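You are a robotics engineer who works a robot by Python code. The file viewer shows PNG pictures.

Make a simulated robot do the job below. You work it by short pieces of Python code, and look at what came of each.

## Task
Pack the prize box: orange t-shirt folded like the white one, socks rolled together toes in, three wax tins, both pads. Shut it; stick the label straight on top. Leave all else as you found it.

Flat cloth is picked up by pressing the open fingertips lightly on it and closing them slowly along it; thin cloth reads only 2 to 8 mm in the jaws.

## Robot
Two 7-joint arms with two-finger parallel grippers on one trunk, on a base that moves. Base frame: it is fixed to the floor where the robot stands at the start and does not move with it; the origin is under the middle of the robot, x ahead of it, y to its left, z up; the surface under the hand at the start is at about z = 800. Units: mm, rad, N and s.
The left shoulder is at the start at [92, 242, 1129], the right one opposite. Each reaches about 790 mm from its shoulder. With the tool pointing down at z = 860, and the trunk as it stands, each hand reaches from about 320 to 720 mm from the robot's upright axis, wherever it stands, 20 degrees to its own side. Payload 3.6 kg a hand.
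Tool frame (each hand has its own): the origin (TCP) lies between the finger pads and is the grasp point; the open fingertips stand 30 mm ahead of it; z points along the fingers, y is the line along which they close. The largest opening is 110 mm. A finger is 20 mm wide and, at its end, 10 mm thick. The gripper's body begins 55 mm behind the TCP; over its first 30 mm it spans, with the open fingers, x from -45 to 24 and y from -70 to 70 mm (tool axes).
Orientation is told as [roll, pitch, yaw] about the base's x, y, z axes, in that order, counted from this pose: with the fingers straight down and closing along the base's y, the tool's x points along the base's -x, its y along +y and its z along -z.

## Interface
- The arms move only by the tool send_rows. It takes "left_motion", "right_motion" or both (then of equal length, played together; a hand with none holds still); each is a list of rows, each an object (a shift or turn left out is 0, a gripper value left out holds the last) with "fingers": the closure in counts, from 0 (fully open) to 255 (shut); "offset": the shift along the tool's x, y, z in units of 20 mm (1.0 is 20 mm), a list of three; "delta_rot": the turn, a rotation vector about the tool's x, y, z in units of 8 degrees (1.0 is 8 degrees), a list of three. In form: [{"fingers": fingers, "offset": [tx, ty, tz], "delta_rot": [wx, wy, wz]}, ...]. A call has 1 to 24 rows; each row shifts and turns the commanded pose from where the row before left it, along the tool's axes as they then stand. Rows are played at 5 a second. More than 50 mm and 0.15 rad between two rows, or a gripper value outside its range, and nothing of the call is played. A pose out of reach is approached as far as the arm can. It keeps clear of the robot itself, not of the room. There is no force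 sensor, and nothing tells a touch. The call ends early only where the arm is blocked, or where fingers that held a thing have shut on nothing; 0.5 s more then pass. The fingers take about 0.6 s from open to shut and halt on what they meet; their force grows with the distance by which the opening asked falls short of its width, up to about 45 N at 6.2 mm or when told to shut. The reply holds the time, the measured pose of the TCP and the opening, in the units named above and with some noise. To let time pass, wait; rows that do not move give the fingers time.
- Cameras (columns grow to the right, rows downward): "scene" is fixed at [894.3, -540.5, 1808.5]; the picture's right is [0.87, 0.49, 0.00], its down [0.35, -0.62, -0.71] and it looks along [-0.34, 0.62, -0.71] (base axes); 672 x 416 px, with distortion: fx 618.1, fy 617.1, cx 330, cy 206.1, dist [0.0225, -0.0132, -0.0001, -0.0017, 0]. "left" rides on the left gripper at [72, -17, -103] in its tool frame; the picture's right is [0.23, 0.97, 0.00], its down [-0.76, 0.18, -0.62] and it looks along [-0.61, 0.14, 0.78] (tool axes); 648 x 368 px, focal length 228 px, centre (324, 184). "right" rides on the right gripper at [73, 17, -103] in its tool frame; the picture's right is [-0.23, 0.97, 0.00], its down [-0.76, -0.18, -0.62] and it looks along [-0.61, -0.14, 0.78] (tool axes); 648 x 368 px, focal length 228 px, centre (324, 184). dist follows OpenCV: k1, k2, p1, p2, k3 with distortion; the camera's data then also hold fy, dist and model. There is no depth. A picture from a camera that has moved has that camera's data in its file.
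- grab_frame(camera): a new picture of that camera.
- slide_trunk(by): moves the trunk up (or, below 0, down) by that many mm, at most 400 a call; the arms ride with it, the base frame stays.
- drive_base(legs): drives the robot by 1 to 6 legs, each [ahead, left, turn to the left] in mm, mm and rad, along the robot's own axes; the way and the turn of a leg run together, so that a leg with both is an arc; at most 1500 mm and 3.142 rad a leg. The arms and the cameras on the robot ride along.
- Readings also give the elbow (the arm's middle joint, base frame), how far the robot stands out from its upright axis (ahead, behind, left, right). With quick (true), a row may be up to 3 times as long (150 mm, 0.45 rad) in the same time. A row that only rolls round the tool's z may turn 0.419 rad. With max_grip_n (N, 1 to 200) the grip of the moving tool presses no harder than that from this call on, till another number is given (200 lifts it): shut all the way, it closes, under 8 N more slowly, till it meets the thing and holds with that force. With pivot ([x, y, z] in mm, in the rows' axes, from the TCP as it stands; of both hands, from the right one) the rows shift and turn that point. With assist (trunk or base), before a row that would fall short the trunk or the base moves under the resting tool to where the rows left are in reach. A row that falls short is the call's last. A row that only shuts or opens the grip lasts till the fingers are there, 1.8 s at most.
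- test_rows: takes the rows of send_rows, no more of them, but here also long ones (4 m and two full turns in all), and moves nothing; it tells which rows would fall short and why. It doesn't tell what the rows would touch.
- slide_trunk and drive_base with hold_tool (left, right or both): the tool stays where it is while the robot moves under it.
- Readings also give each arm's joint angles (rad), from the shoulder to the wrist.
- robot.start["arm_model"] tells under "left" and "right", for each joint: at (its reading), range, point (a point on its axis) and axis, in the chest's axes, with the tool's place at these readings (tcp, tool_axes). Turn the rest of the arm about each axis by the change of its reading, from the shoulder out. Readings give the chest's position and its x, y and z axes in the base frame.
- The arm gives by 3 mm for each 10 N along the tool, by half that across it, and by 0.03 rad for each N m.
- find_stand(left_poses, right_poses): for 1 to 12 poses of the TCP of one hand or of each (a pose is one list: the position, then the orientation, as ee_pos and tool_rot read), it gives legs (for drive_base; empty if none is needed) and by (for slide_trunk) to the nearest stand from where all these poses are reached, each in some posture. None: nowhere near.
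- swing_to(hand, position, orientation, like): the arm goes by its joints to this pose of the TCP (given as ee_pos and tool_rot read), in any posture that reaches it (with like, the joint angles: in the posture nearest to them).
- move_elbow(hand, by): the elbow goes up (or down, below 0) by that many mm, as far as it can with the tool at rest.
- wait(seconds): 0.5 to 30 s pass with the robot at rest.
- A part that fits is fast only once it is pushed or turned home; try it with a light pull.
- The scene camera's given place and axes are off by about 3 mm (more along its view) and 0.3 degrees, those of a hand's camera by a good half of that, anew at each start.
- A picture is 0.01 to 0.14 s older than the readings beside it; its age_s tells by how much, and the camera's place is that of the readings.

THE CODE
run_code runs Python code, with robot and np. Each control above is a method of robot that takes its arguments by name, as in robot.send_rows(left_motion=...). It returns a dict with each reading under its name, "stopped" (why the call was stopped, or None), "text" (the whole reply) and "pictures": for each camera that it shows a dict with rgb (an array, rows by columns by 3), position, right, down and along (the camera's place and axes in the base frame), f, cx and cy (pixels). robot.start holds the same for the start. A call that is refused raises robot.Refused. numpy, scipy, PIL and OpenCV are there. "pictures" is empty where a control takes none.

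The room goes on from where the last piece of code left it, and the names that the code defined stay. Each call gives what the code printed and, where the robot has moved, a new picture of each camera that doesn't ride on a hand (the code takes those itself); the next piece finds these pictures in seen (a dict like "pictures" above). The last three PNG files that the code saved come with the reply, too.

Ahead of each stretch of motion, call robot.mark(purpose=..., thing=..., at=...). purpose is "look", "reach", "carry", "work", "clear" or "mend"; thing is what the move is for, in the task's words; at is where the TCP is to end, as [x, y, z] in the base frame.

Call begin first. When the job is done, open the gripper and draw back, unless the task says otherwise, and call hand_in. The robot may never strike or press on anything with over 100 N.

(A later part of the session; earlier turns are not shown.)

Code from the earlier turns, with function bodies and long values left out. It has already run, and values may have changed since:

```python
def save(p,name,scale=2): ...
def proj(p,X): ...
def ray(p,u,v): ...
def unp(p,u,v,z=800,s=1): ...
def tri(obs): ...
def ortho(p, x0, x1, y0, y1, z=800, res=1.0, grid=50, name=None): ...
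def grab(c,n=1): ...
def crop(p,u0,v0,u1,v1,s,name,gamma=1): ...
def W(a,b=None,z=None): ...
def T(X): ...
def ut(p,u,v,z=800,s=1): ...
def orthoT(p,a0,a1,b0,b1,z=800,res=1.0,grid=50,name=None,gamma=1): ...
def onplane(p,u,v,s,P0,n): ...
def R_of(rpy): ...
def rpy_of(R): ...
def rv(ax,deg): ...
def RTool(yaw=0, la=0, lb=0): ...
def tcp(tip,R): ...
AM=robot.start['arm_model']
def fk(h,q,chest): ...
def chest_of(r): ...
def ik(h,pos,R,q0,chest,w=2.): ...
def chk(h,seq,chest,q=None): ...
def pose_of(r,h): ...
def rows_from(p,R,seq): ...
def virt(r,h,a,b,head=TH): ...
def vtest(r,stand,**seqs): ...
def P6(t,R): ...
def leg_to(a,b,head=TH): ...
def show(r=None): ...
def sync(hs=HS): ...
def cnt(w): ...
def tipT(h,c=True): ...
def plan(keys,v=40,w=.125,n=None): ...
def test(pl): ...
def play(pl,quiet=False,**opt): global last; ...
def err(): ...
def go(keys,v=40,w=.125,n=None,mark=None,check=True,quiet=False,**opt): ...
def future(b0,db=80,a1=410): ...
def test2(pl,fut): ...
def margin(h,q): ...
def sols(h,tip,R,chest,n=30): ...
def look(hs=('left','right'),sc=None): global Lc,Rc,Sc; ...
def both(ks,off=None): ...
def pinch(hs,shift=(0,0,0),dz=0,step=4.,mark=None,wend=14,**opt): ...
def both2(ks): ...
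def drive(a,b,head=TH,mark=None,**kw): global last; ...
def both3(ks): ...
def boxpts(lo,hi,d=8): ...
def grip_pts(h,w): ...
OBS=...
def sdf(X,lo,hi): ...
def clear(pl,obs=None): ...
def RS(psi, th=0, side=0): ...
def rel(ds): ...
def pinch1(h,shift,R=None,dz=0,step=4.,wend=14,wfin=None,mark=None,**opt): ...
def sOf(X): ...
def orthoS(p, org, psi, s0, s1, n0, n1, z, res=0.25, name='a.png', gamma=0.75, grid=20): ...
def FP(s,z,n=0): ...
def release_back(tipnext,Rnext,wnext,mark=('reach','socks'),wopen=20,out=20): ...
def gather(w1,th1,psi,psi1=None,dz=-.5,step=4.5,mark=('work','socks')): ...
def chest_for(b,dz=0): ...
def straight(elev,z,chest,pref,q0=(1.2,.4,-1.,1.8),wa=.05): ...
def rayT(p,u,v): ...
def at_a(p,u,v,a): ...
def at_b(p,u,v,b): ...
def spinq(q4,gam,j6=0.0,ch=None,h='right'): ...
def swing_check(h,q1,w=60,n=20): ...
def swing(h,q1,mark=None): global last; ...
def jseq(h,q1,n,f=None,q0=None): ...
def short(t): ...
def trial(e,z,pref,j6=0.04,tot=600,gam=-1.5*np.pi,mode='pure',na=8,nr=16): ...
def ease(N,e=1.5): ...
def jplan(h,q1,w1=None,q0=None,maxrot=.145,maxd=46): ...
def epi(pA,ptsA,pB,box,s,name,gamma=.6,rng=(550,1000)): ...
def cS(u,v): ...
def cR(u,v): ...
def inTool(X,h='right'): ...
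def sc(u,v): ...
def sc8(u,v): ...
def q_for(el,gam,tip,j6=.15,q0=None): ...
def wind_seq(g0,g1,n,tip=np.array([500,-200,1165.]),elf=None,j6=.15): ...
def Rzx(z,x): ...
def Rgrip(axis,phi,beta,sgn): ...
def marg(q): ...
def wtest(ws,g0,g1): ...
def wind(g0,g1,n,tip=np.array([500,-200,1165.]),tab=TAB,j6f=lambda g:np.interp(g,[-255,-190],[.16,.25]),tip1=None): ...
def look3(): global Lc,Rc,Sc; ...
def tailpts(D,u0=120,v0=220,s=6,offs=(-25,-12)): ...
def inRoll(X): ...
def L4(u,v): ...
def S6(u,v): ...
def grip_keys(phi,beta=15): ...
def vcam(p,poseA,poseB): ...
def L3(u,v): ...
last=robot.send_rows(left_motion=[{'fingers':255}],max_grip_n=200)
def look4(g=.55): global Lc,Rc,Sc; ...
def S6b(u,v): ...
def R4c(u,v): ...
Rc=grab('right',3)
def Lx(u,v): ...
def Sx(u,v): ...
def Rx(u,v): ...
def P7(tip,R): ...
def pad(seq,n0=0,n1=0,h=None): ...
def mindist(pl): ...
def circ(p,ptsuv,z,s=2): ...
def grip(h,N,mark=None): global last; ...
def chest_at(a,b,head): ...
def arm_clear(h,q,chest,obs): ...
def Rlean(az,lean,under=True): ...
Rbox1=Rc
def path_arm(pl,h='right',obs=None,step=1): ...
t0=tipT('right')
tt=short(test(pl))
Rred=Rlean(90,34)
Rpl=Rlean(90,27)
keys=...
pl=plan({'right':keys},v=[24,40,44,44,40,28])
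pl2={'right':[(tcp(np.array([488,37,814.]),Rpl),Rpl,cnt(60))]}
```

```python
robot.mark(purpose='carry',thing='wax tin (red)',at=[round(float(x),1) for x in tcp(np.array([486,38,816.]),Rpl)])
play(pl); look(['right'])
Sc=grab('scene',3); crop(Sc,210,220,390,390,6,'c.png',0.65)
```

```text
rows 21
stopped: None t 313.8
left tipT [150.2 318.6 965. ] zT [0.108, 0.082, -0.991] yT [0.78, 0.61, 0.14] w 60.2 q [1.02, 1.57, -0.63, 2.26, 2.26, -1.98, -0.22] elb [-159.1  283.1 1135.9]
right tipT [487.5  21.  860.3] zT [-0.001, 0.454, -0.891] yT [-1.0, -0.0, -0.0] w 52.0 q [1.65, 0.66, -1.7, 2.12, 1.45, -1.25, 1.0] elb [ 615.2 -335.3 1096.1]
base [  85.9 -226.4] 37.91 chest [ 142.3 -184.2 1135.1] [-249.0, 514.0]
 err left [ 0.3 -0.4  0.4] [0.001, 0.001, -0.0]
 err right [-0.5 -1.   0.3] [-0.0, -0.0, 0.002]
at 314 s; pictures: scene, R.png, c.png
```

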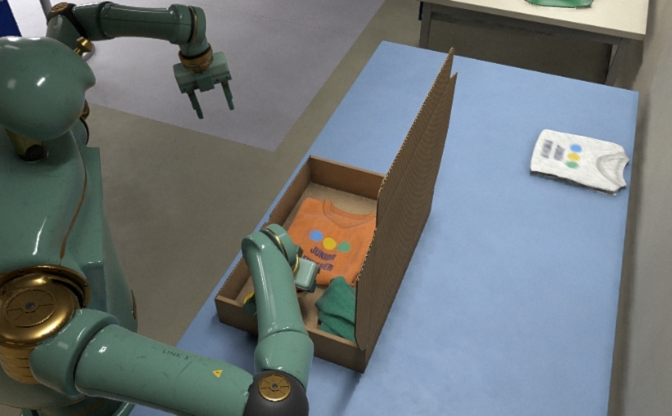

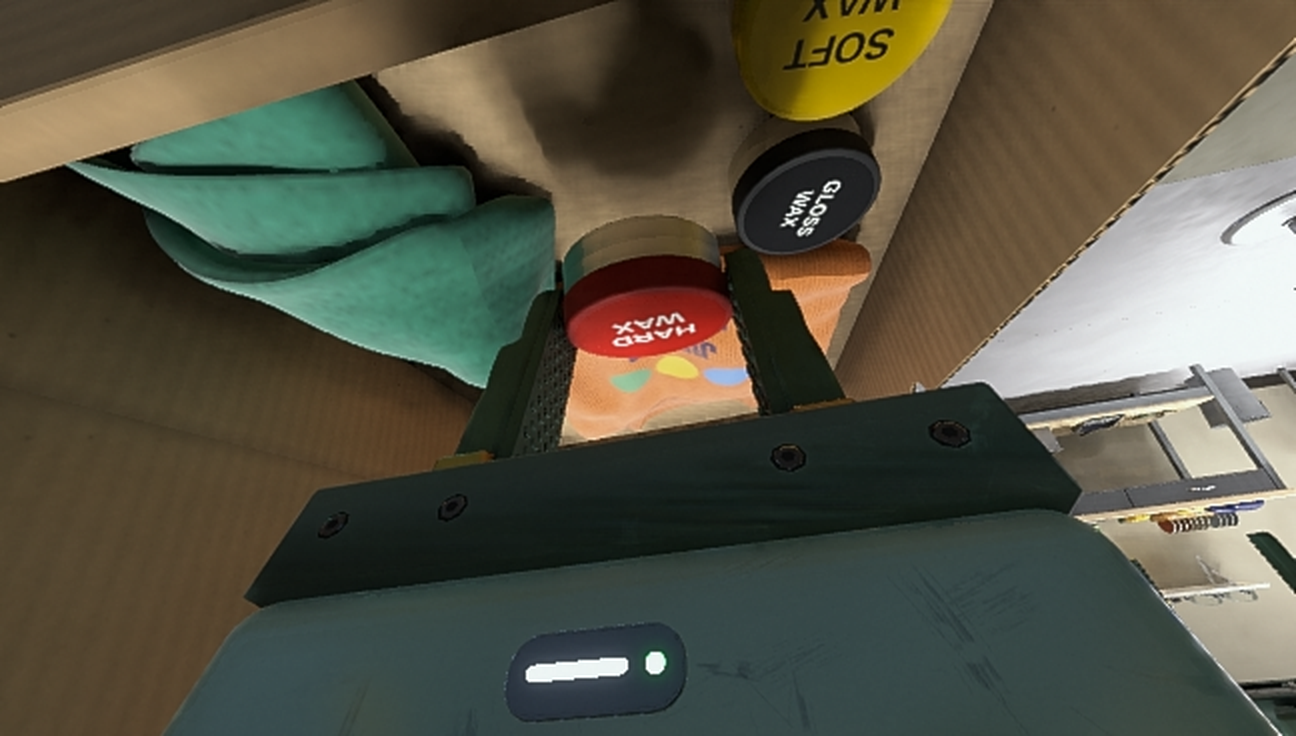

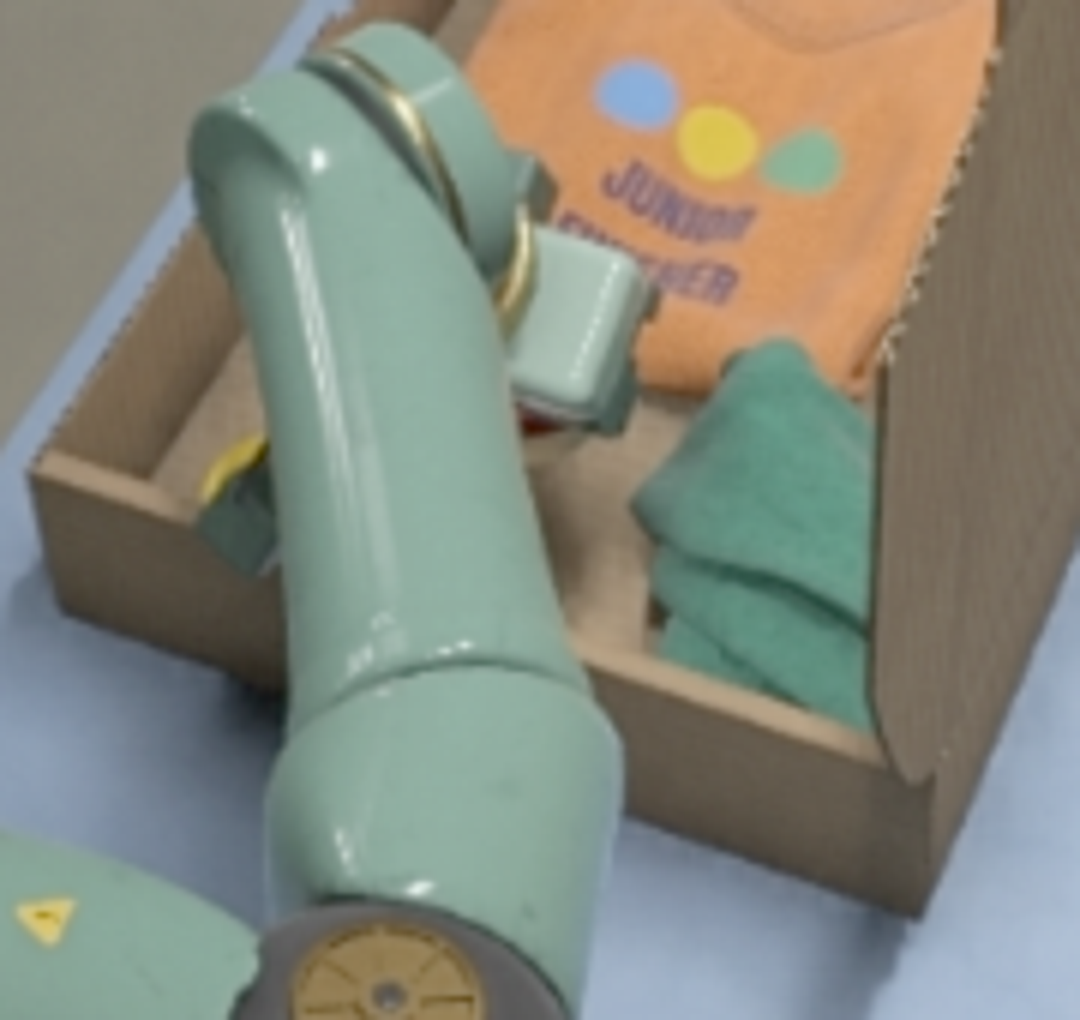

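```python
Rbox2=Rc
orthoT(Rc,380,560,-60,100,z=826,res=.25,grid=10,name='c.png',gamma=.6)
print('cuff corner',ut(Rc,553,200,806,2).round(),ut(Rc,553,200,815,2).round(),'cuff edge',ut(Rc,556,260,808,2).round(),'shirt edge',ut(Rc,725,245,806,2).round(), ut(Rc,850,240,812,2).round())
X,r=tri([(Rc,553,200,2),(Rbox1,515,272,2)]); print(T(X),r)
```

```text
cuff corner [521.  24. 806.] [518.  16. 815.] cuff edge [533.  57. 808.] shirt edge [455.  74. 806.] [399.  83. 812.]
[520.7  25.6 803.8] [1.5 0.9]
at 314 s; pictures: c.png
```

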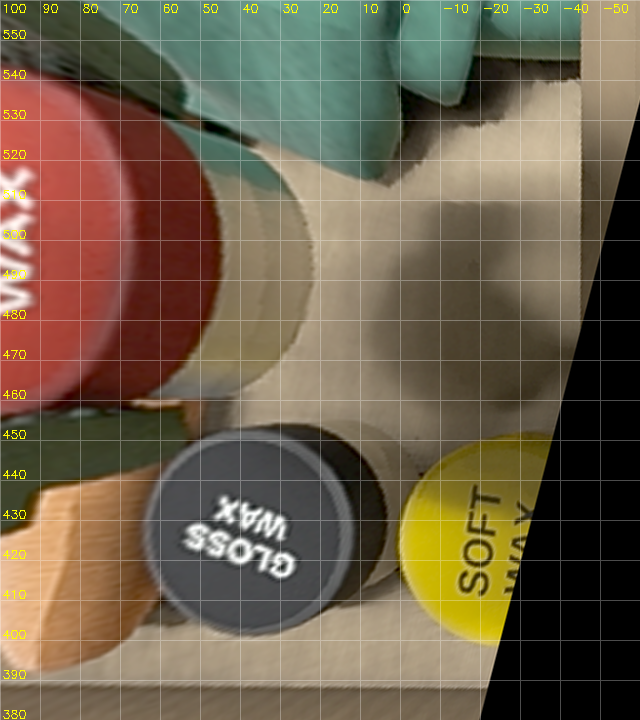

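```python
ok=go({'right':[((493,38,830),Rpl),((494,43,816),Rpl)]},v=[16,10],mark=('carry','wax tin (red)'),quiet=True); err()
OBS['ktin']=([400,11,800],[454,65,827]); OBS['rtin']=([467,13,800],[521,67,827]); OBS['socks']=([530,-62,800],[640,70,858])
t0=tipT('right'); zg=T(Rpl[:,2])
Rb_=Rlean(20,14)
keys=[(t0+[2,0,0],None,58),(t0+[2,0,0]-45*zg,None,58),((500,-60,920),Rlean(88,14),66),((600,-205,930),Rlean(78,6),76),((760,-315,915),Rlean(45,10),82),((866,-348,880),Rb_,82)]
pl=plan({'right':keys},v=[10,22,36,44,44,36]); tt=short(test(pl)); print(len(pl['right']),tt); clear(pl); print(path_arm(pl))
```

```text
err left [ 0.2 -0.3  0.2] [0.001, 0.001, -0.0]
 err right [ 0. -1.  0.] [-0.002, -0.002, 0.002]
22 OK
 clear right {'fing-ktin': (3, 3), 'fing-shirt': (22, 2), 'fing-floor': (8, 0), 'fing-socks': (-11, 3), 'fing-ytin': (23, 2), 'fing-rtin': (-13, 0), 'fing-table': (11, 0), 'body-rwall': (12, 1), 'body-socks': (23, 0)}
[58, 58, 58, 60, 63, 67, 71, 76, 82, 77, 56, 46, 53, 74, 101, 129, 154, 174, 191, 206, 217, 223]
at 315 s; pictures: scene
```

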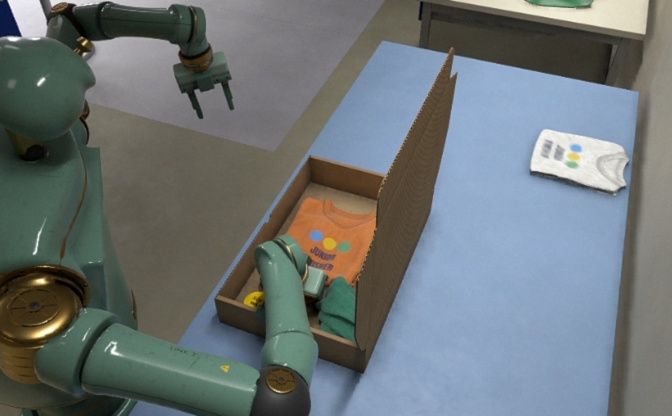

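```python
robot.mark(purpose='reach',thing='pad (blue)',at=[round(float(x),1) for x in pl['right'][-1][0]])
play(pl); look(['right'])
orthoT(Rc,830,950,-400,-280,z=821,res=.2,grid=10,name='c.png',gamma=.8)
orthoT(Rc,780,900,-555,-435,z=821,res=.2,grid=10,name='d.png',gamma=.8)
```

```text
rows 22
stopped: None t 320.5
left tipT [150.1 318.5 965. ] zT [0.108, 0.082, -0.991] yT [0.78, 0.61, 0.14] w 60.2 q [1.02, 1.57, -0.63, 2.26, 2.25, -1.97, -0.23] elb [-159.1  283.4 1137.1]
right tipT [ 865.9 -349.4  880.4] zT [0.224, 0.083, -0.971] yT [-0.34, 0.94, 0.0] w 81.6 q [1.86, 1.28, -1.81, 1.3, 1.96, -1.41, 0.75] elb [ 575.3 -523.  1135. ]
base [  85.9 -226.4] 37.91 chest [ 141.9 -184.6 1136. ] [-249.0, 514.0]
 err left [ 0.2 -0.5  0.4] [0.001, 0.001, -0.0]
 err right [-0.1 -1.4  0.4] [0.001, 0.004, -0.001]
at 321 s; pictures: scene, R.png, c.png, d.png
```

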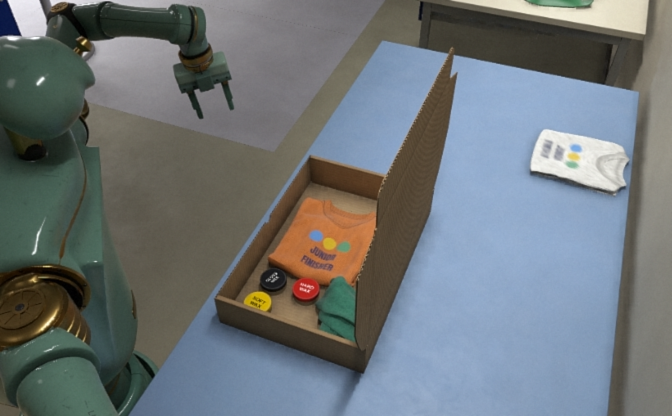

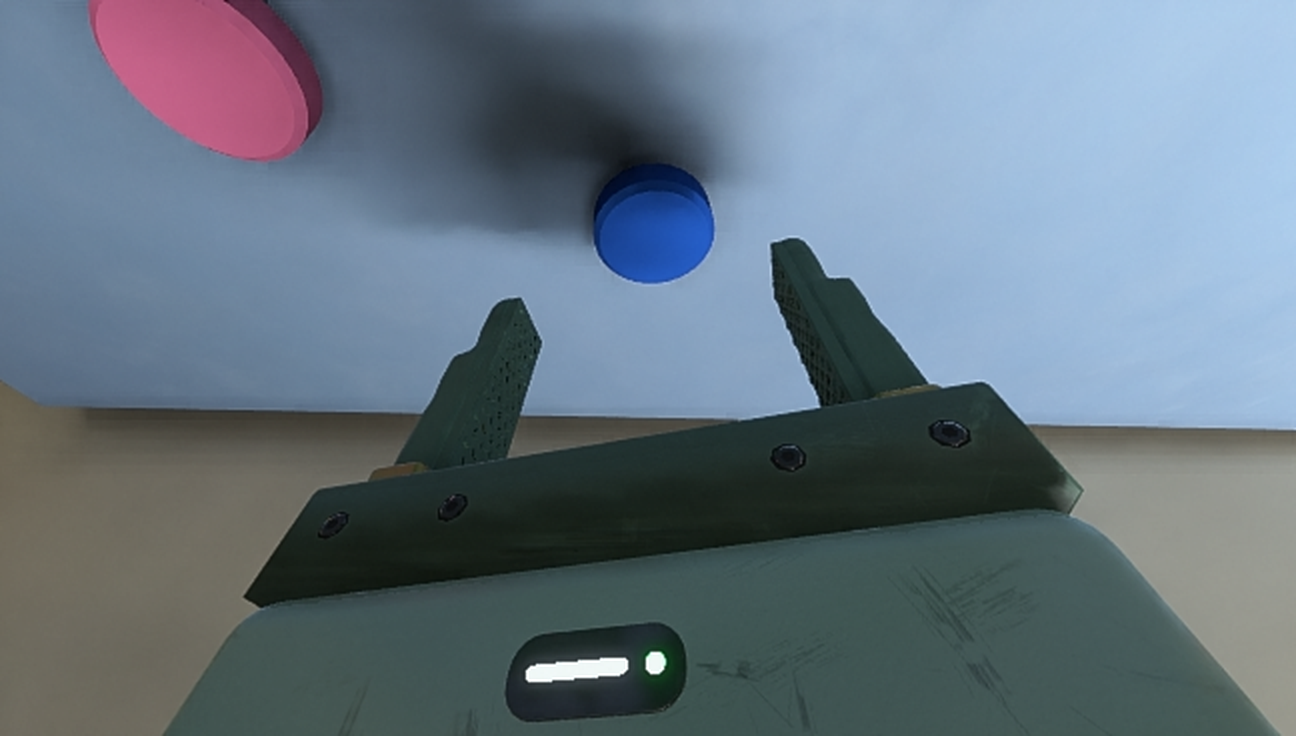

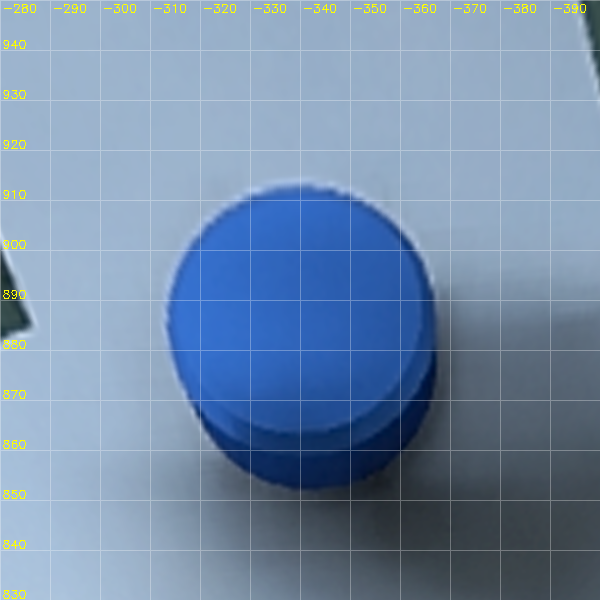

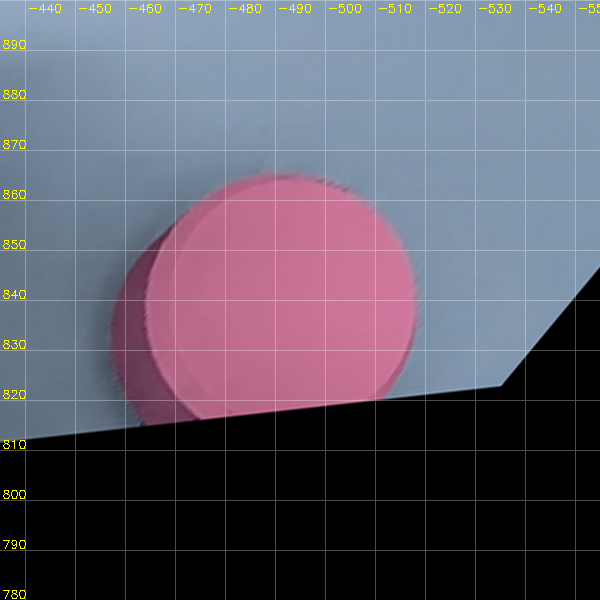

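```python
Rb_=Rlean(20,13)
pl=plan({'right':[((888.5,-339.5,806.5),Rb_,64)]},v=20); clear(pl); print(short(test(pl))); pl['right'].append((pl['right'][-1][0],Rb_,255))
robot.mark(purpose='reach',thing='pad (blue)',at=[round(float(x),1) for x in pl['right'][-1][0]])
play(pl,max_grip_n=6)
Rpp=Rlean(90,12)
def to_box(z,a=498,b=-22):
    t0=tipT('right')
    return [(t0+[-8,-2,40],None),((745,-305,905),Rlean(50,10)),((590,-200,920),Rlean(82,6)),((503,-50,910),Rlean(90,10)),((a,b,865),Rpp),((a,b,z),Rpp)]
if 42<last['right_width']<60:
    pl=plan({'right':to_box(810.5)},v=[24,44,44,42,28,16]); tt=short(test(pl)); print(len(pl['right']),tt); clear(pl); print(path_arm(pl))
    if tt=='OK':
        robot.mark(purpose='carry',thing='pad (blue)',at=[round(float(x),1) for x in pl['right'][-1][0]])
        play(pl); look(['right'])
```

```text
clear right {'fing-table': (4, 5)}
OK
rows 7
stopped: None t 323.6
left tipT [150.1 318.5 964.9] zT [0.108, 0.082, -0.991] yT [0.78, 0.61, 0.14] w 60.2 q [1.02, 1.57, -0.63, 2.26, 2.26, -1.98, -0.22] elb [-159.   283.3 1136.1]
right tipT [ 888.6 -339.5  807.1] zT [0.21, 0.074, -0.975] yT [-0.34, 0.94, -0.0] w 55.4 q [1.7, 1.13, -1.87, 1.06, 2.0, -1.2, 0.57] elb [ 596.  -479.  1111.1]
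base [  85.9 -226.4] 37.91 chest [ 142.1 -184.4 1135.3] [-249.0, 514.0]
 err left [ 0.2 -0.5  0.3] [0.001, 0.001, -0.0]
 err right [ 0.1 -0.   0.6] [-0.002, 0.001, -0.001]
24 OK
 clear right {'fing-floor': (5, 23), 'fing-socks': (16, 21), 'fing-table': (8, 23), 'body-rwall': (18, 23)}
[224, 224, 223, 216, 199, 179, 156, 134, 110, 87, 65, 50, 47, 56, 68, 68, 64, 61, 59, 60, 60, 61, 61, 61]
rows 24
stopped: None t 329.0
left tipT [150.  318.7 964.8] zT [0.108, 0.082, -0.991] yT [0.78, 0.61, 0.14] w 60.2 q [1.02, 1.57, -0.63, 2.26, 2.25, -1.97, -0.23] elb [-159.1  283.2 1136.9]
right tipT [497.3 -22.7 810.8] zT [-0.002, 0.206, -0.978] yT [-1.0, -0.0, 0.0] w 55.4 q [1.68, 0.62, -1.82, 2.03, 1.64, -1.36, 0.96] elb [ 614.6 -323.2 1099.8]
base [  85.9 -226.4] 37.91 chest [ 142.  -184.3 1135.5] [-249.0, 514.0]
 err left [ 0.1 -0.3  0.2] [0.001, 0.001, -0.0]
 err right [-0.7 -0.7  0.3] [-0.001, 0.002, 0.002]
at 329 s; pictures: scene, R.png
```

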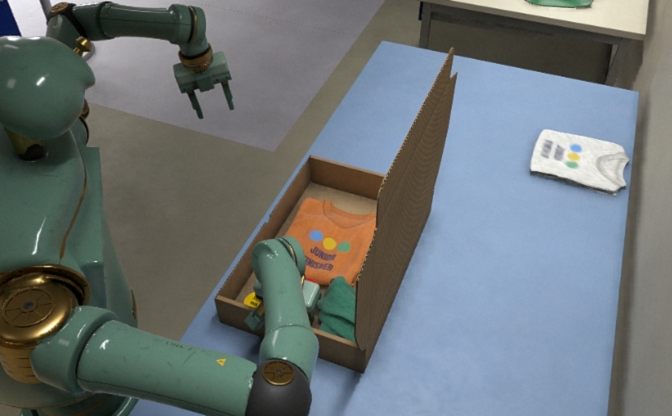

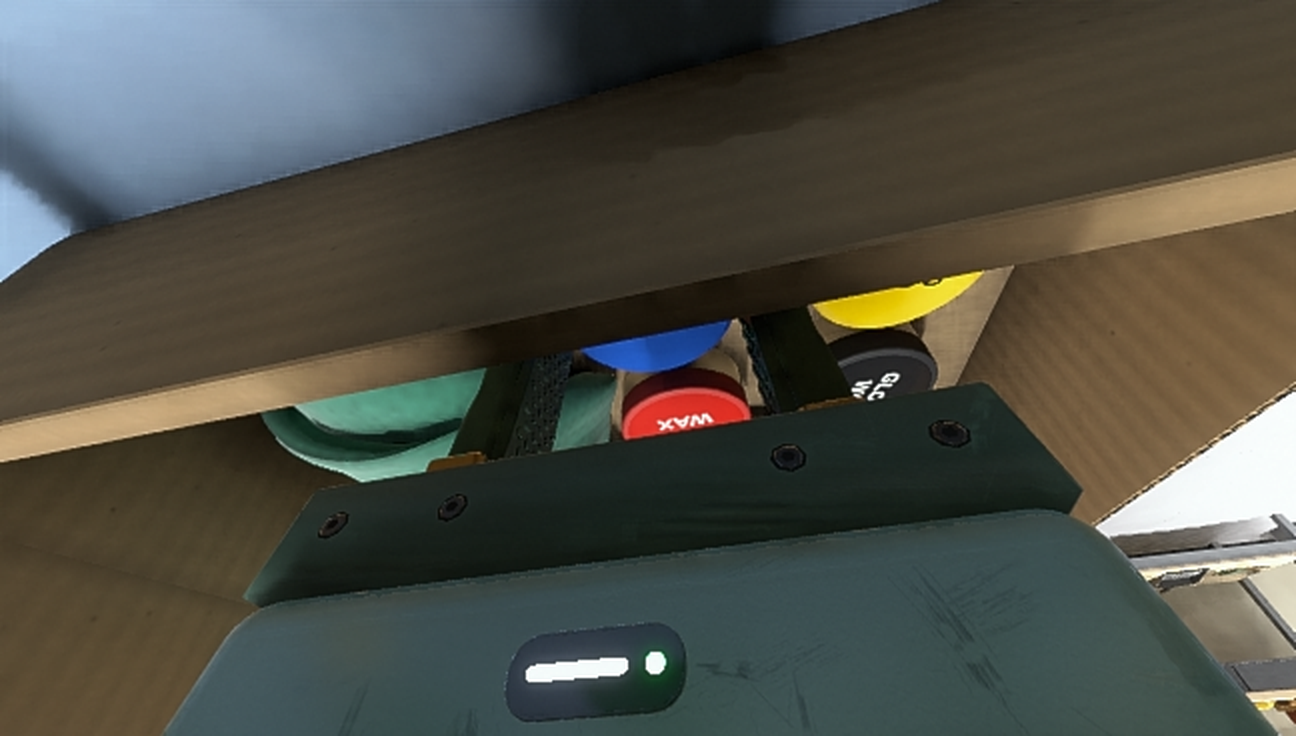

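```python
t0=tipT('right'); zg=T(Rpp[:,2]); Rk2=Rlean(10,13)
keys=[(t0,None,63),(t0-48*zg,None,63),((510,-60,915),Rlean(88,8),68),((605,-215,925),Rlean(76,5),76),((745,-385,910),Rlean(40,8),80),((822,-494,880),Rk2,80)]
pl=plan({'right':keys},v=[10,24,36,44,44,36]); tt=short(test(pl)); print(len(pl['right']),tt); clear(pl); pa=path_arm(pl); print(pa)
if tt=='OK' and min(pa)>25:
    robot.mark(purpose='reach',thing='pad (pink)',at=[round(float(x),1) for x in pl['right'][-1][0]])
    play(pl); look(['right'])
    orthoT(Rc,780,900,-555,-435,z=820,res=.2,grid=10,name='c.png',gamma=.8)
    orthoT(Rc,780,900,-555,-435,z=801,res=.2,grid=10,name='d.png',gamma=.8)
```

```text
22 OK
 clear right {'fing-rwall': (24, 5), 'fing-ktin': (24, 2), 'fing-floor': (5, 0), 'fing-socks': (-14, 3), 'fing-ytin': (8, 2), 'fing-table': (8, 0), 'body-rwall': (18, 0), 'body-lid': (16, 9)}
[59, 59, 59, 60, 61, 63, 62, 64, 58, 43, 44, 63, 94, 129, 165, 199, 228, 257, 282, 303, 319, 327]
rows 22
stopped: None t 334.1
left tipT [150.3 318.6 965. ] zT [0.108, 0.082, -0.991] yT [0.78, 0.61, 0.14] w 60.2 q [1.02, 1.57, -0.63, 2.26, 2.25, -1.97, -0.23] elb [-159.1  283.2 1136.9]
right tipT [ 821.3 -495.7  881.2] zT [0.22, 0.036, -0.975] yT [-0.17, 0.98, -0.0] w 78.2 q [1.84, 1.64, -1.75, 1.44, 1.94, -1.48, 0.73] elb [ 504.  -605.9 1127. ]
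base [  85.9 -226.4] 37.91 chest [ 142.1 -184.6 1135.6] [-249.0, 514.0]
 err left [ 0.4 -0.4  0.4] [0.001, 0.001, -0.0]
 err right [-0.7 -1.7  1.2] [-0.003, 0.001, 0.001]
at 334 s; pictures: scene, R.png, c.png, d.png
```

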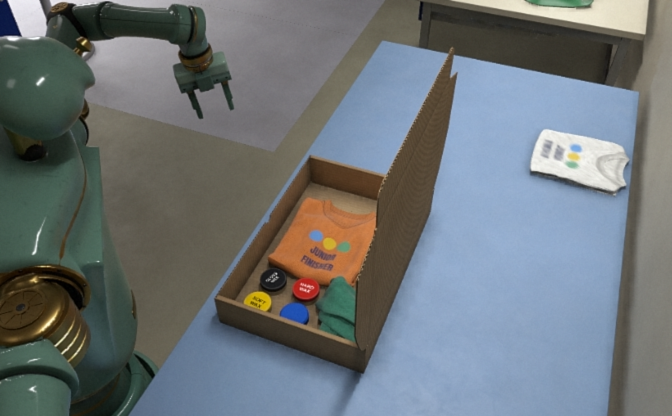

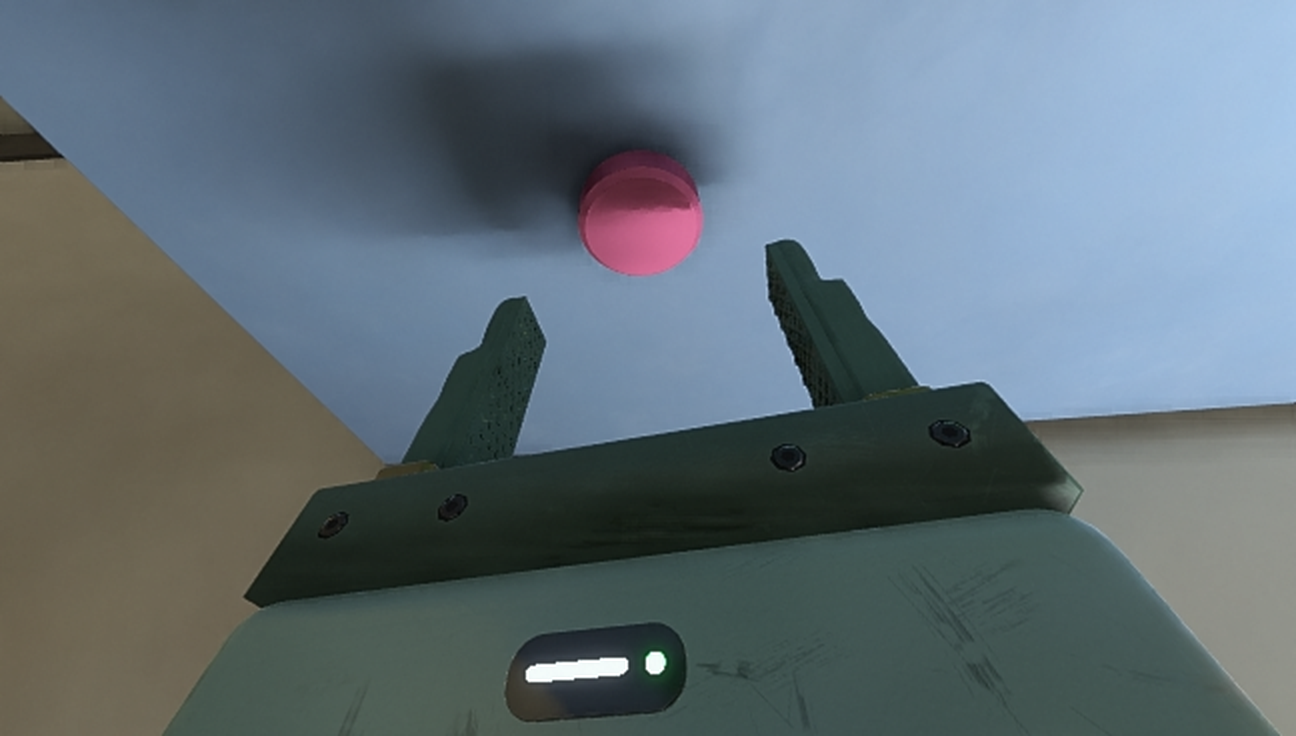

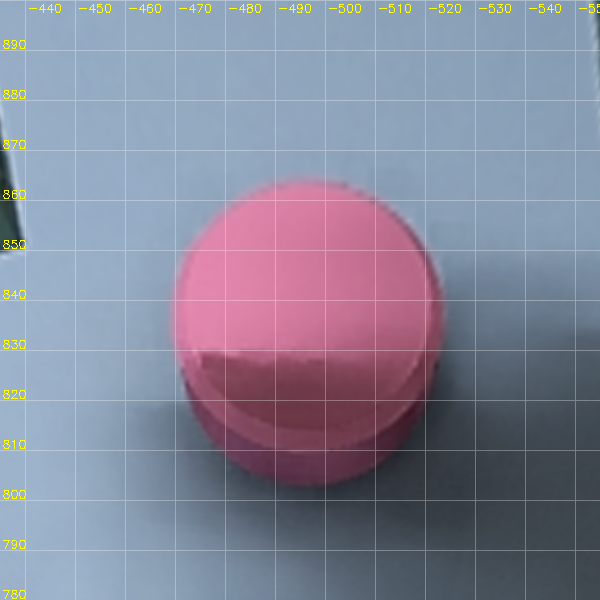

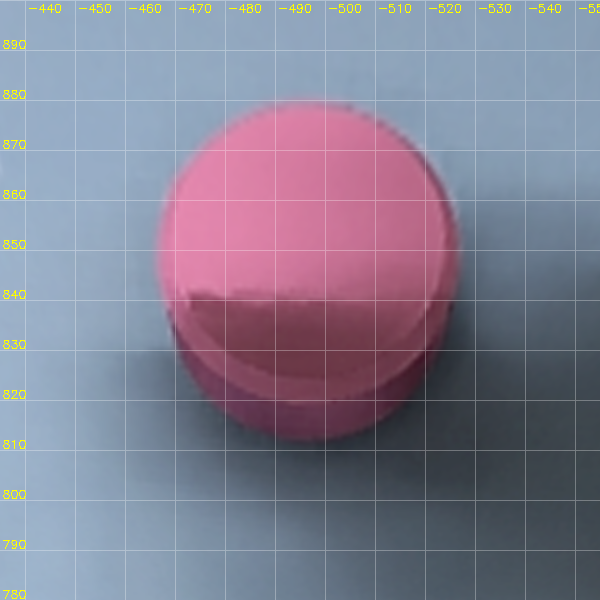

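```python
pl=plan({'right':[((841.5,-496,806.5),Rk2,64)]},v=20); print(short(test(pl))); pl['right'].append((pl['right'][-1][0],Rk2,255))
robot.mark(purpose='reach',thing='pad (pink)',at=[round(float(x),1) for x in pl['right'][-1][0]])
play(pl,max_grip_n=6)
if 42<last['right_width']<60:
    ks=to_box(829); ks[1]=((740,-385,905),Rlean(40,8)); ks[2]=((592,-212,920),Rlean(80,5))
    pl=plan({'right':ks},v=[24,44,44,42,28,16]); tt=short(test(pl)); print(len(pl['right']),tt); clear(pl); print(path_arm(pl))
    if tt=='OK':
        robot.mark(purpose='carry',thing='pad (pink)',at=[round(float(x),1) for x in pl['right'][-1][0]])
        play(pl); look(['right'])
```

```text
OK
rows 7
stopped: None t 337.5
left tipT [150.3 318.7 964.9] zT [0.108, 0.082, -0.991] yT [0.78, 0.61, 0.14] w 60.2 q [1.02, 1.57, -0.63, 2.26, 2.25, -1.97, -0.23] elb [-159.1  283.2 1136.9]
right tipT [ 840.7 -497.1  808. ] zT [0.222, 0.037, -0.974] yT [-0.17, 0.99, -0.0] w 55.1 q [1.68, 1.52, -1.85, 1.27, 1.94, -1.17, 0.56] elb [ 529.9 -581.9 1120. ]
base [  85.9 -226.4] 37.91 chest [ 142.  -184.5 1135.6] [-249.0, 514.0]
 err left [ 0.4 -0.3  0.3] [0.001, 0.001, -0.0]
 err right [-0.8 -1.1  1.5] [-0.002, -0.0, -0.002]
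24 OK
 clear right {'fing-floor': (24, 23), 'fing-socks': (16, 22), 'fing-table': (15, 0), 'body-lid': (22, 14)}
[335, 335, 334, 321, 295, 263, 229, 198, 168, 139, 110, 83, 62, 50, 52, 65, 69, 66, 62, 60, 60, 61, 61, 62]
rows 24
stopped: None t 342.6
left tipT [150.1 318.8 965. ] zT [0.108, 0.082, -0.991] yT [0.78, 0.61, 0.14] w 60.2 q [1.02, 1.57, -0.63, 2.26, 2.26, -1.98, -0.23] elb [-159.1  283.2 1136.9]
right tipT [497.5 -22.7 829.7] zT [0.003, 0.207, -0.978] yT [-1.0, -0.0, -0.0] w 55.1 q [1.61, 0.64, -1.69, 2.05, 1.69, -1.51, 0.98] elb [ 613.8 -330.3 1087.1]
base [  85.9 -226.4] 37.91 chest [ 141.9 -184.4 1135.4] [-249.0, 514.0]
 err left [ 0.3 -0.2  0.4] [0.001, 0.001, -0.0]
 err right [-0.5 -0.7  0.7] [-0.001, -0.003, 0.001]
at 343 s; pictures: scene, R.png
```

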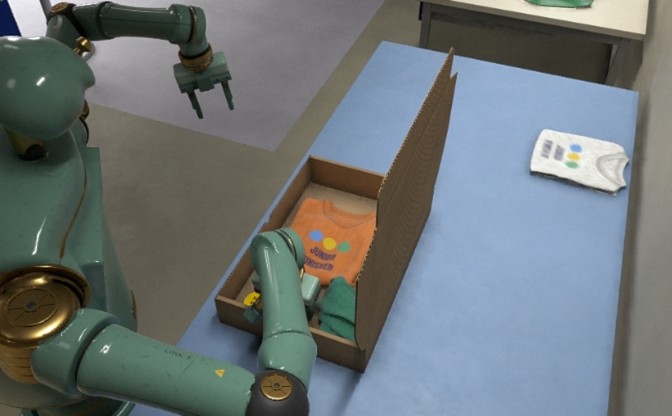

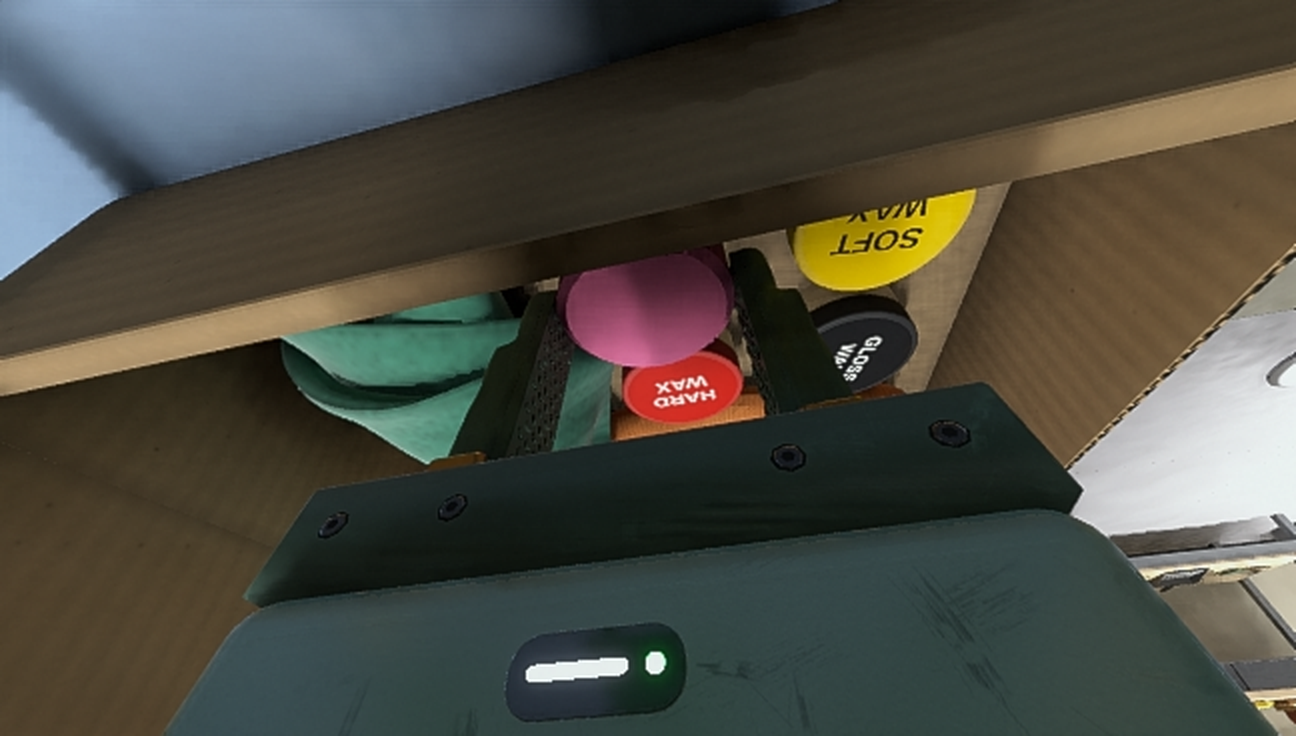

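```python
t0=tipT('right'); zg=T(Rpp[:,2])
ok=go({'right':[(t0,None,64),(t0-40*zg,None,64),((500,-45,965),Rlean(85,8),45)]},v=[10,24,32],mark=('clear','pad (pink)'))
Rc=grab('right',4); Sc=grab('scene',4)
crop(Rc,0,0,648,368,2,'R.png',0.7)
crop(Sc,200,150,400,390,5,'c.png',0.7)
Rbox3=Rc
```

```text
rows 9
stopped: None t 345.2
left tipT [150.4 318.9 964.8] zT [0.108, 0.082, -0.991] yT [0.78, 0.61, 0.14] w 60.2 q [1.02, 1.57, -0.63, 2.26, 2.26, -1.98, -0.22] elb [-159.1  283.1 1136.1]
right tipT [498.9 -46.2 964.5] zT [0.014, 0.138, -0.99] yT [-1.0, 0.09, -0.0] w 44.9 q [1.99, 0.67, -1.64, 2.11, 2.19, -1.71, 1.13] elb [ 613.5 -341.6 1186.2]
base [  85.9 -226.4] 37.91 chest [ 142.1 -184.2 1135.3] [-249.0, 514.0]
 err left [ 0.6 -0.1  0.2] [0.001, 0.001, -0.0]
 err right [-1.1 -1.2 -0.5] [-0.001, -0.002, 0.002]
at 345 s; pictures: scene, R.png, c.png
```

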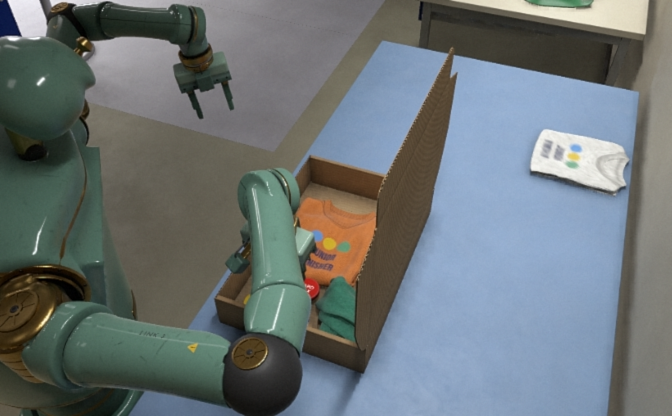

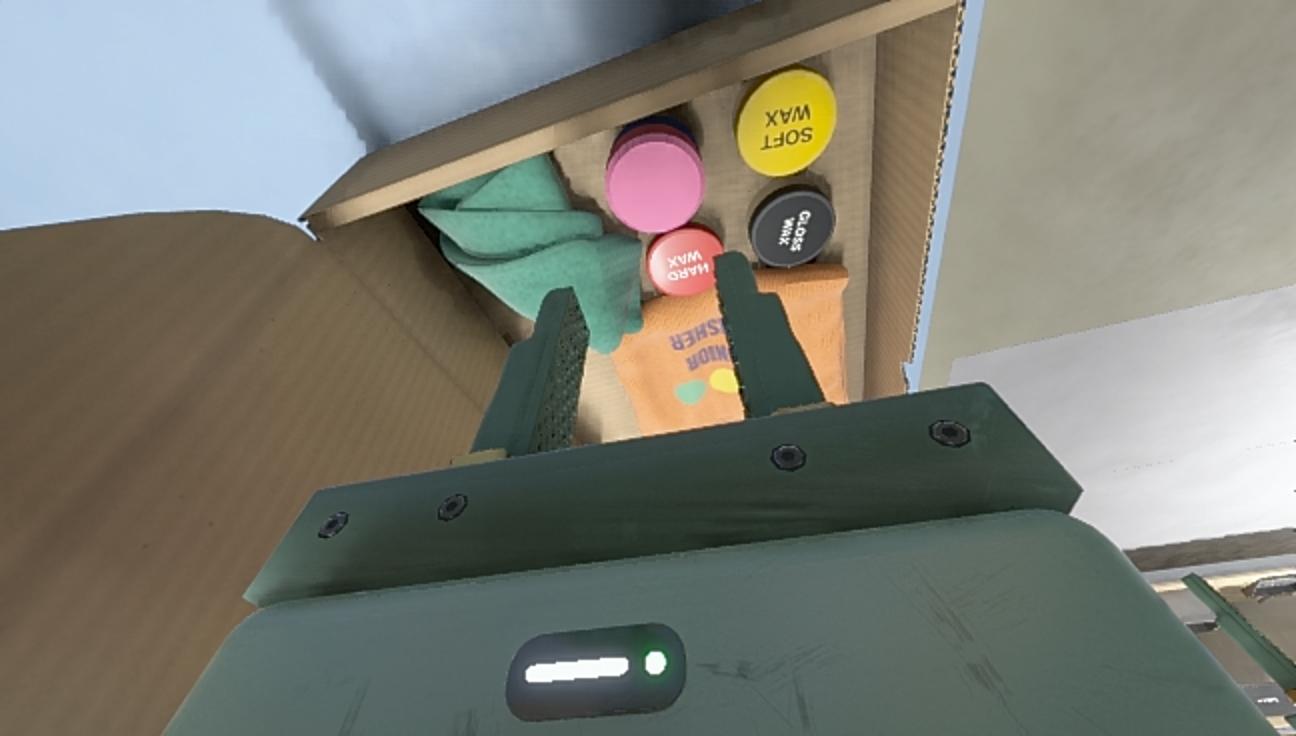

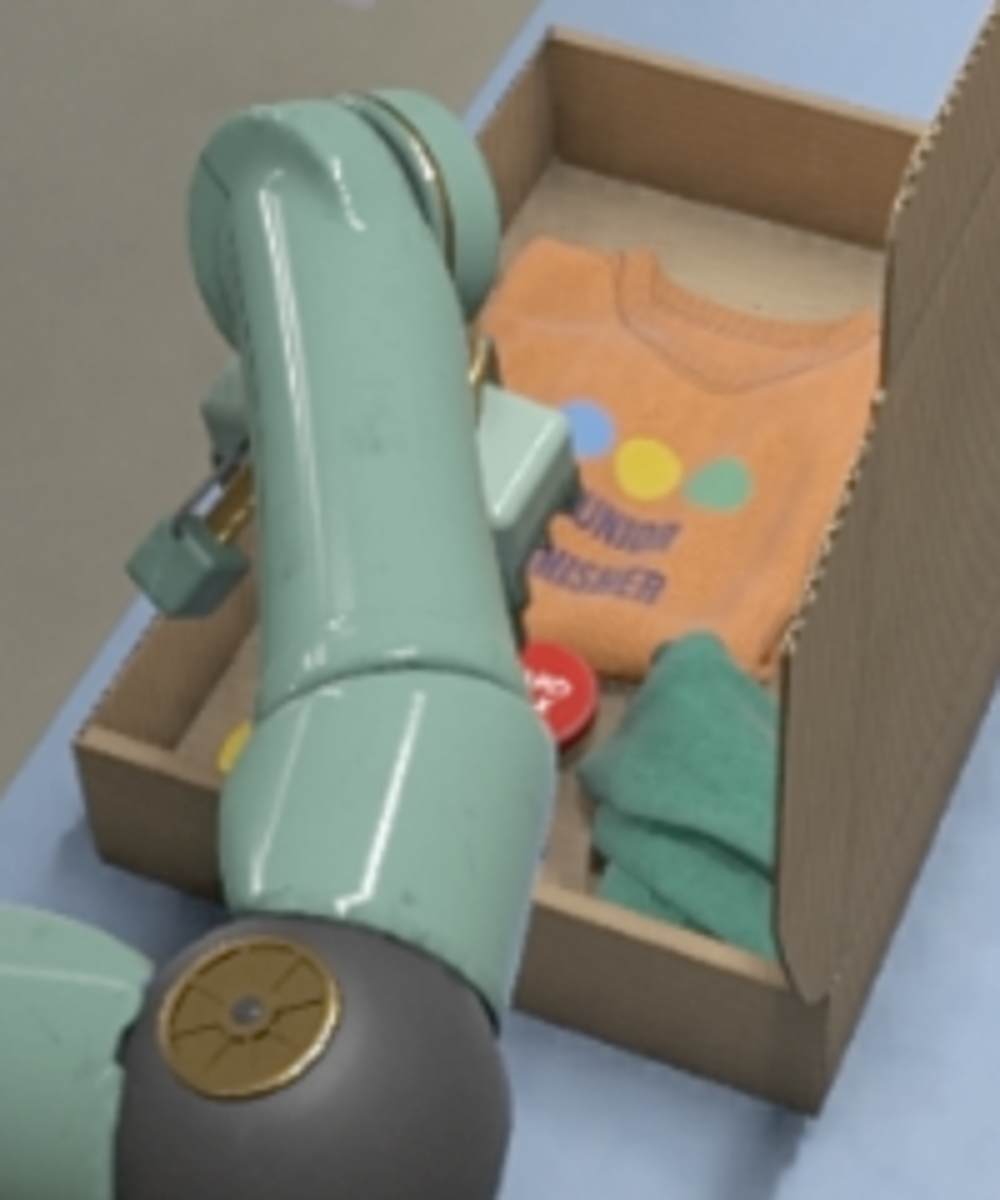

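```python
HINGE=np.array([657.,0,873.]); BC={-1:-68.,1:338.}
def lidf(tau):
    t=np.radians(tau); return np.array([-np.sin(t),0,np.cos(t)]),np.array([-np.cos(t),0,-np.sin(t)])
def fork(s,phi,tau,h,r,eps,cam=1,hinge=None,bc=None,back=0):
    up_,n=lidf(tau); p=np.radians(phi); e=np.radians(eps)
    f=np.cos(p)*np.array([0,s,0.])+np.sin(p)*n
    z=-(np.cos(e)*up_+np.sin(e)*f); x=cam*(np.cos(e)*f-np.sin(e)*up_)
    tip=(HINGE if hinge is None else hinge)+h*up_+np.array([0,BC[s] if bc is None else bc,0])+r*f-back*z
    return tip,Rzx(z,x)
def seq_ik(h,poses,chx,q0):
    lo,hi=np.array(AM[h]['range']).T; q=np.array(q0,float); worst=9; emax=0; qs=[]
    for tp,R_ in poses:
        q,e=ik(h,tcp(tp,R_),R_,q,chx,w=1.); emax=max(emax,e); m=np.minimum(q-lo,hi-q); qs.append(q.copy())
        if m.min()<worst: worst=m.min(); wj=m.argmin()+1
    return round(emax),round(worst,2),wj,qs
for a0 in (25,55):
  chx=chest_at(a0,135,0)
  for eps,h,r in ((30,222,40),(40,200,36),(50,170,32)):
    for cam in (1,-1):
        out=[]
        for hd,s in (('right',-1),('left',1)):
            poses=[fork(s,0,0,h,r,eps,cam,back=60)]+[fork(s,p,0,h,r,eps,cam) for p in (0,30,60,90,125,95)]+[fork(s,95,t,h,r,eps,cam) for t in (15,28,38)]
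            best=None
            for j7 in (-2,0,2):
                res=seq_ik(hd,poses,chx,[2.,.8,-1.5,1.,2.2,-1.7,j7])
                if best is None or (res[0],-res[1])<(best[0],-best[1]): best=res
            out.append((best[:3],best[3][1][4:].round(1).tolist(),best[3][-1][4:].round(1).tolist()))
        print(a0,eps,cam,out)
```

```text
25 30 1 [((57, np.float64(0.01), np.int64(5)), [2.7, -2.3, -0.3], [1.2, -1.7, 3.0]), ((58, np.float64(0.01), np.int64(5)), [2.7, -2.3, -0.3], [1.3, -2.6, 2.5])]
25 30 -1 [((57, np.float64(0.01), np.int64(6)), [2.6, -2.9, -3.0], [1.2, -1.7, -0.2]), ((58, np.float64(0.01), np.int64(6)), [2.6, -2.9, -3.0], [1.3, -2.7, -0.7])]
25 40 1 [((40, np.float64(0.01), np.int64(5)), [2.7, -2.2, -0.4], [0.9, -2.4, 3.0]), ((42, np.float64(0.01), np.int64(5)), [2.7, -2.2, -0.4], [0.6, -2.3, 2.6])]
25 40 -1 [((40, np.float64(0.01), np.int64(6)), [2.6, -2.9, -3.0], [1.1, -2.4, 0.3]), ((42, np.float64(0.01), np.int64(6)), [2.6, -2.9, -3.0], [0.5, -2.3, -0.7])]
25 50 1 [((4, np.float64(0.01), np.int64(4)), [2.7, -2.1, -0.5], [0.2, -2.1, 2.5]), ((5, np.float64(0.01), np.int64(5)), [2.7, -2.1, -0.5], [0.2, -2.1, 2.4])]
25 50 -1 [((20, np.float64(0.01), np.int64(6)), [2.5, -2.9, -3.0], [-0.2, -1.5, -1.6]), ((21, np.float64(0.01), np.int64(6)), [2.5, -2.9, -3.0], [-0.2, -1.5, -1.5])]
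55 30 1 [((79, np.float64(0.01), np.int64(5)), [2.7, -2.3, -0.2], [1.6, -2.2, 3.0]), ((81, np.float64(0.01), np.int64(5)), [2.7, -2.3, -0.2], [1.6, -2.3, 3.0])]
55 30 -1 [((79, np.float64(0.01), np.int64(5)), [2.7, -2.7, -3.0], [1.4, -1.5, 0.0]), ((81, np.float64(0.01), np.int64(5)), [2.7, -2.7, -3.0], [1.8, -2.9, 0.0])]
55 40 1 [((61, np.float64(0.01), np.int64(5)), [2.7, -2.1, -0.4], [0.9, -2.8, 3.0]), ((63, np.float64(0.01), np.int64(5)), [2.7, -2.1, -0.3], [0.8, -2.8, 2.9])]
55 40 -1 [((61, np.float64(0.01), np.int64(7)), [2.6, -2.7, -3.0], [1.6, -2.8, 0.8]), ((63, np.float64(0.01), np.int64(7)), [2.7, -2.7, -3.0], [0.8, -2.8, -0.2])]
55 50 1 [((29, np.float64(0.01), np.int64(5)), [2.7, -2.0, -0.5], [0.5, -2.6, 3.0]), ((30, np.float64(0.01), np.int64(5)), [2.7, -2.0, -0.5], [0.3, -2.4, 2.8])]
55 50 -1 [((29, np.float64(0.01), np.int64(6)), [2.6, -2.8, -3.0], [-0.5, -1.2, -1.9]), ((30, np.float64(0.01), np.int64(6)), [2.6, -2.8, -3.0], [-0.2, -1.9, -1.1])]
at 345 s; pictures: none, as the robot has not moved
```

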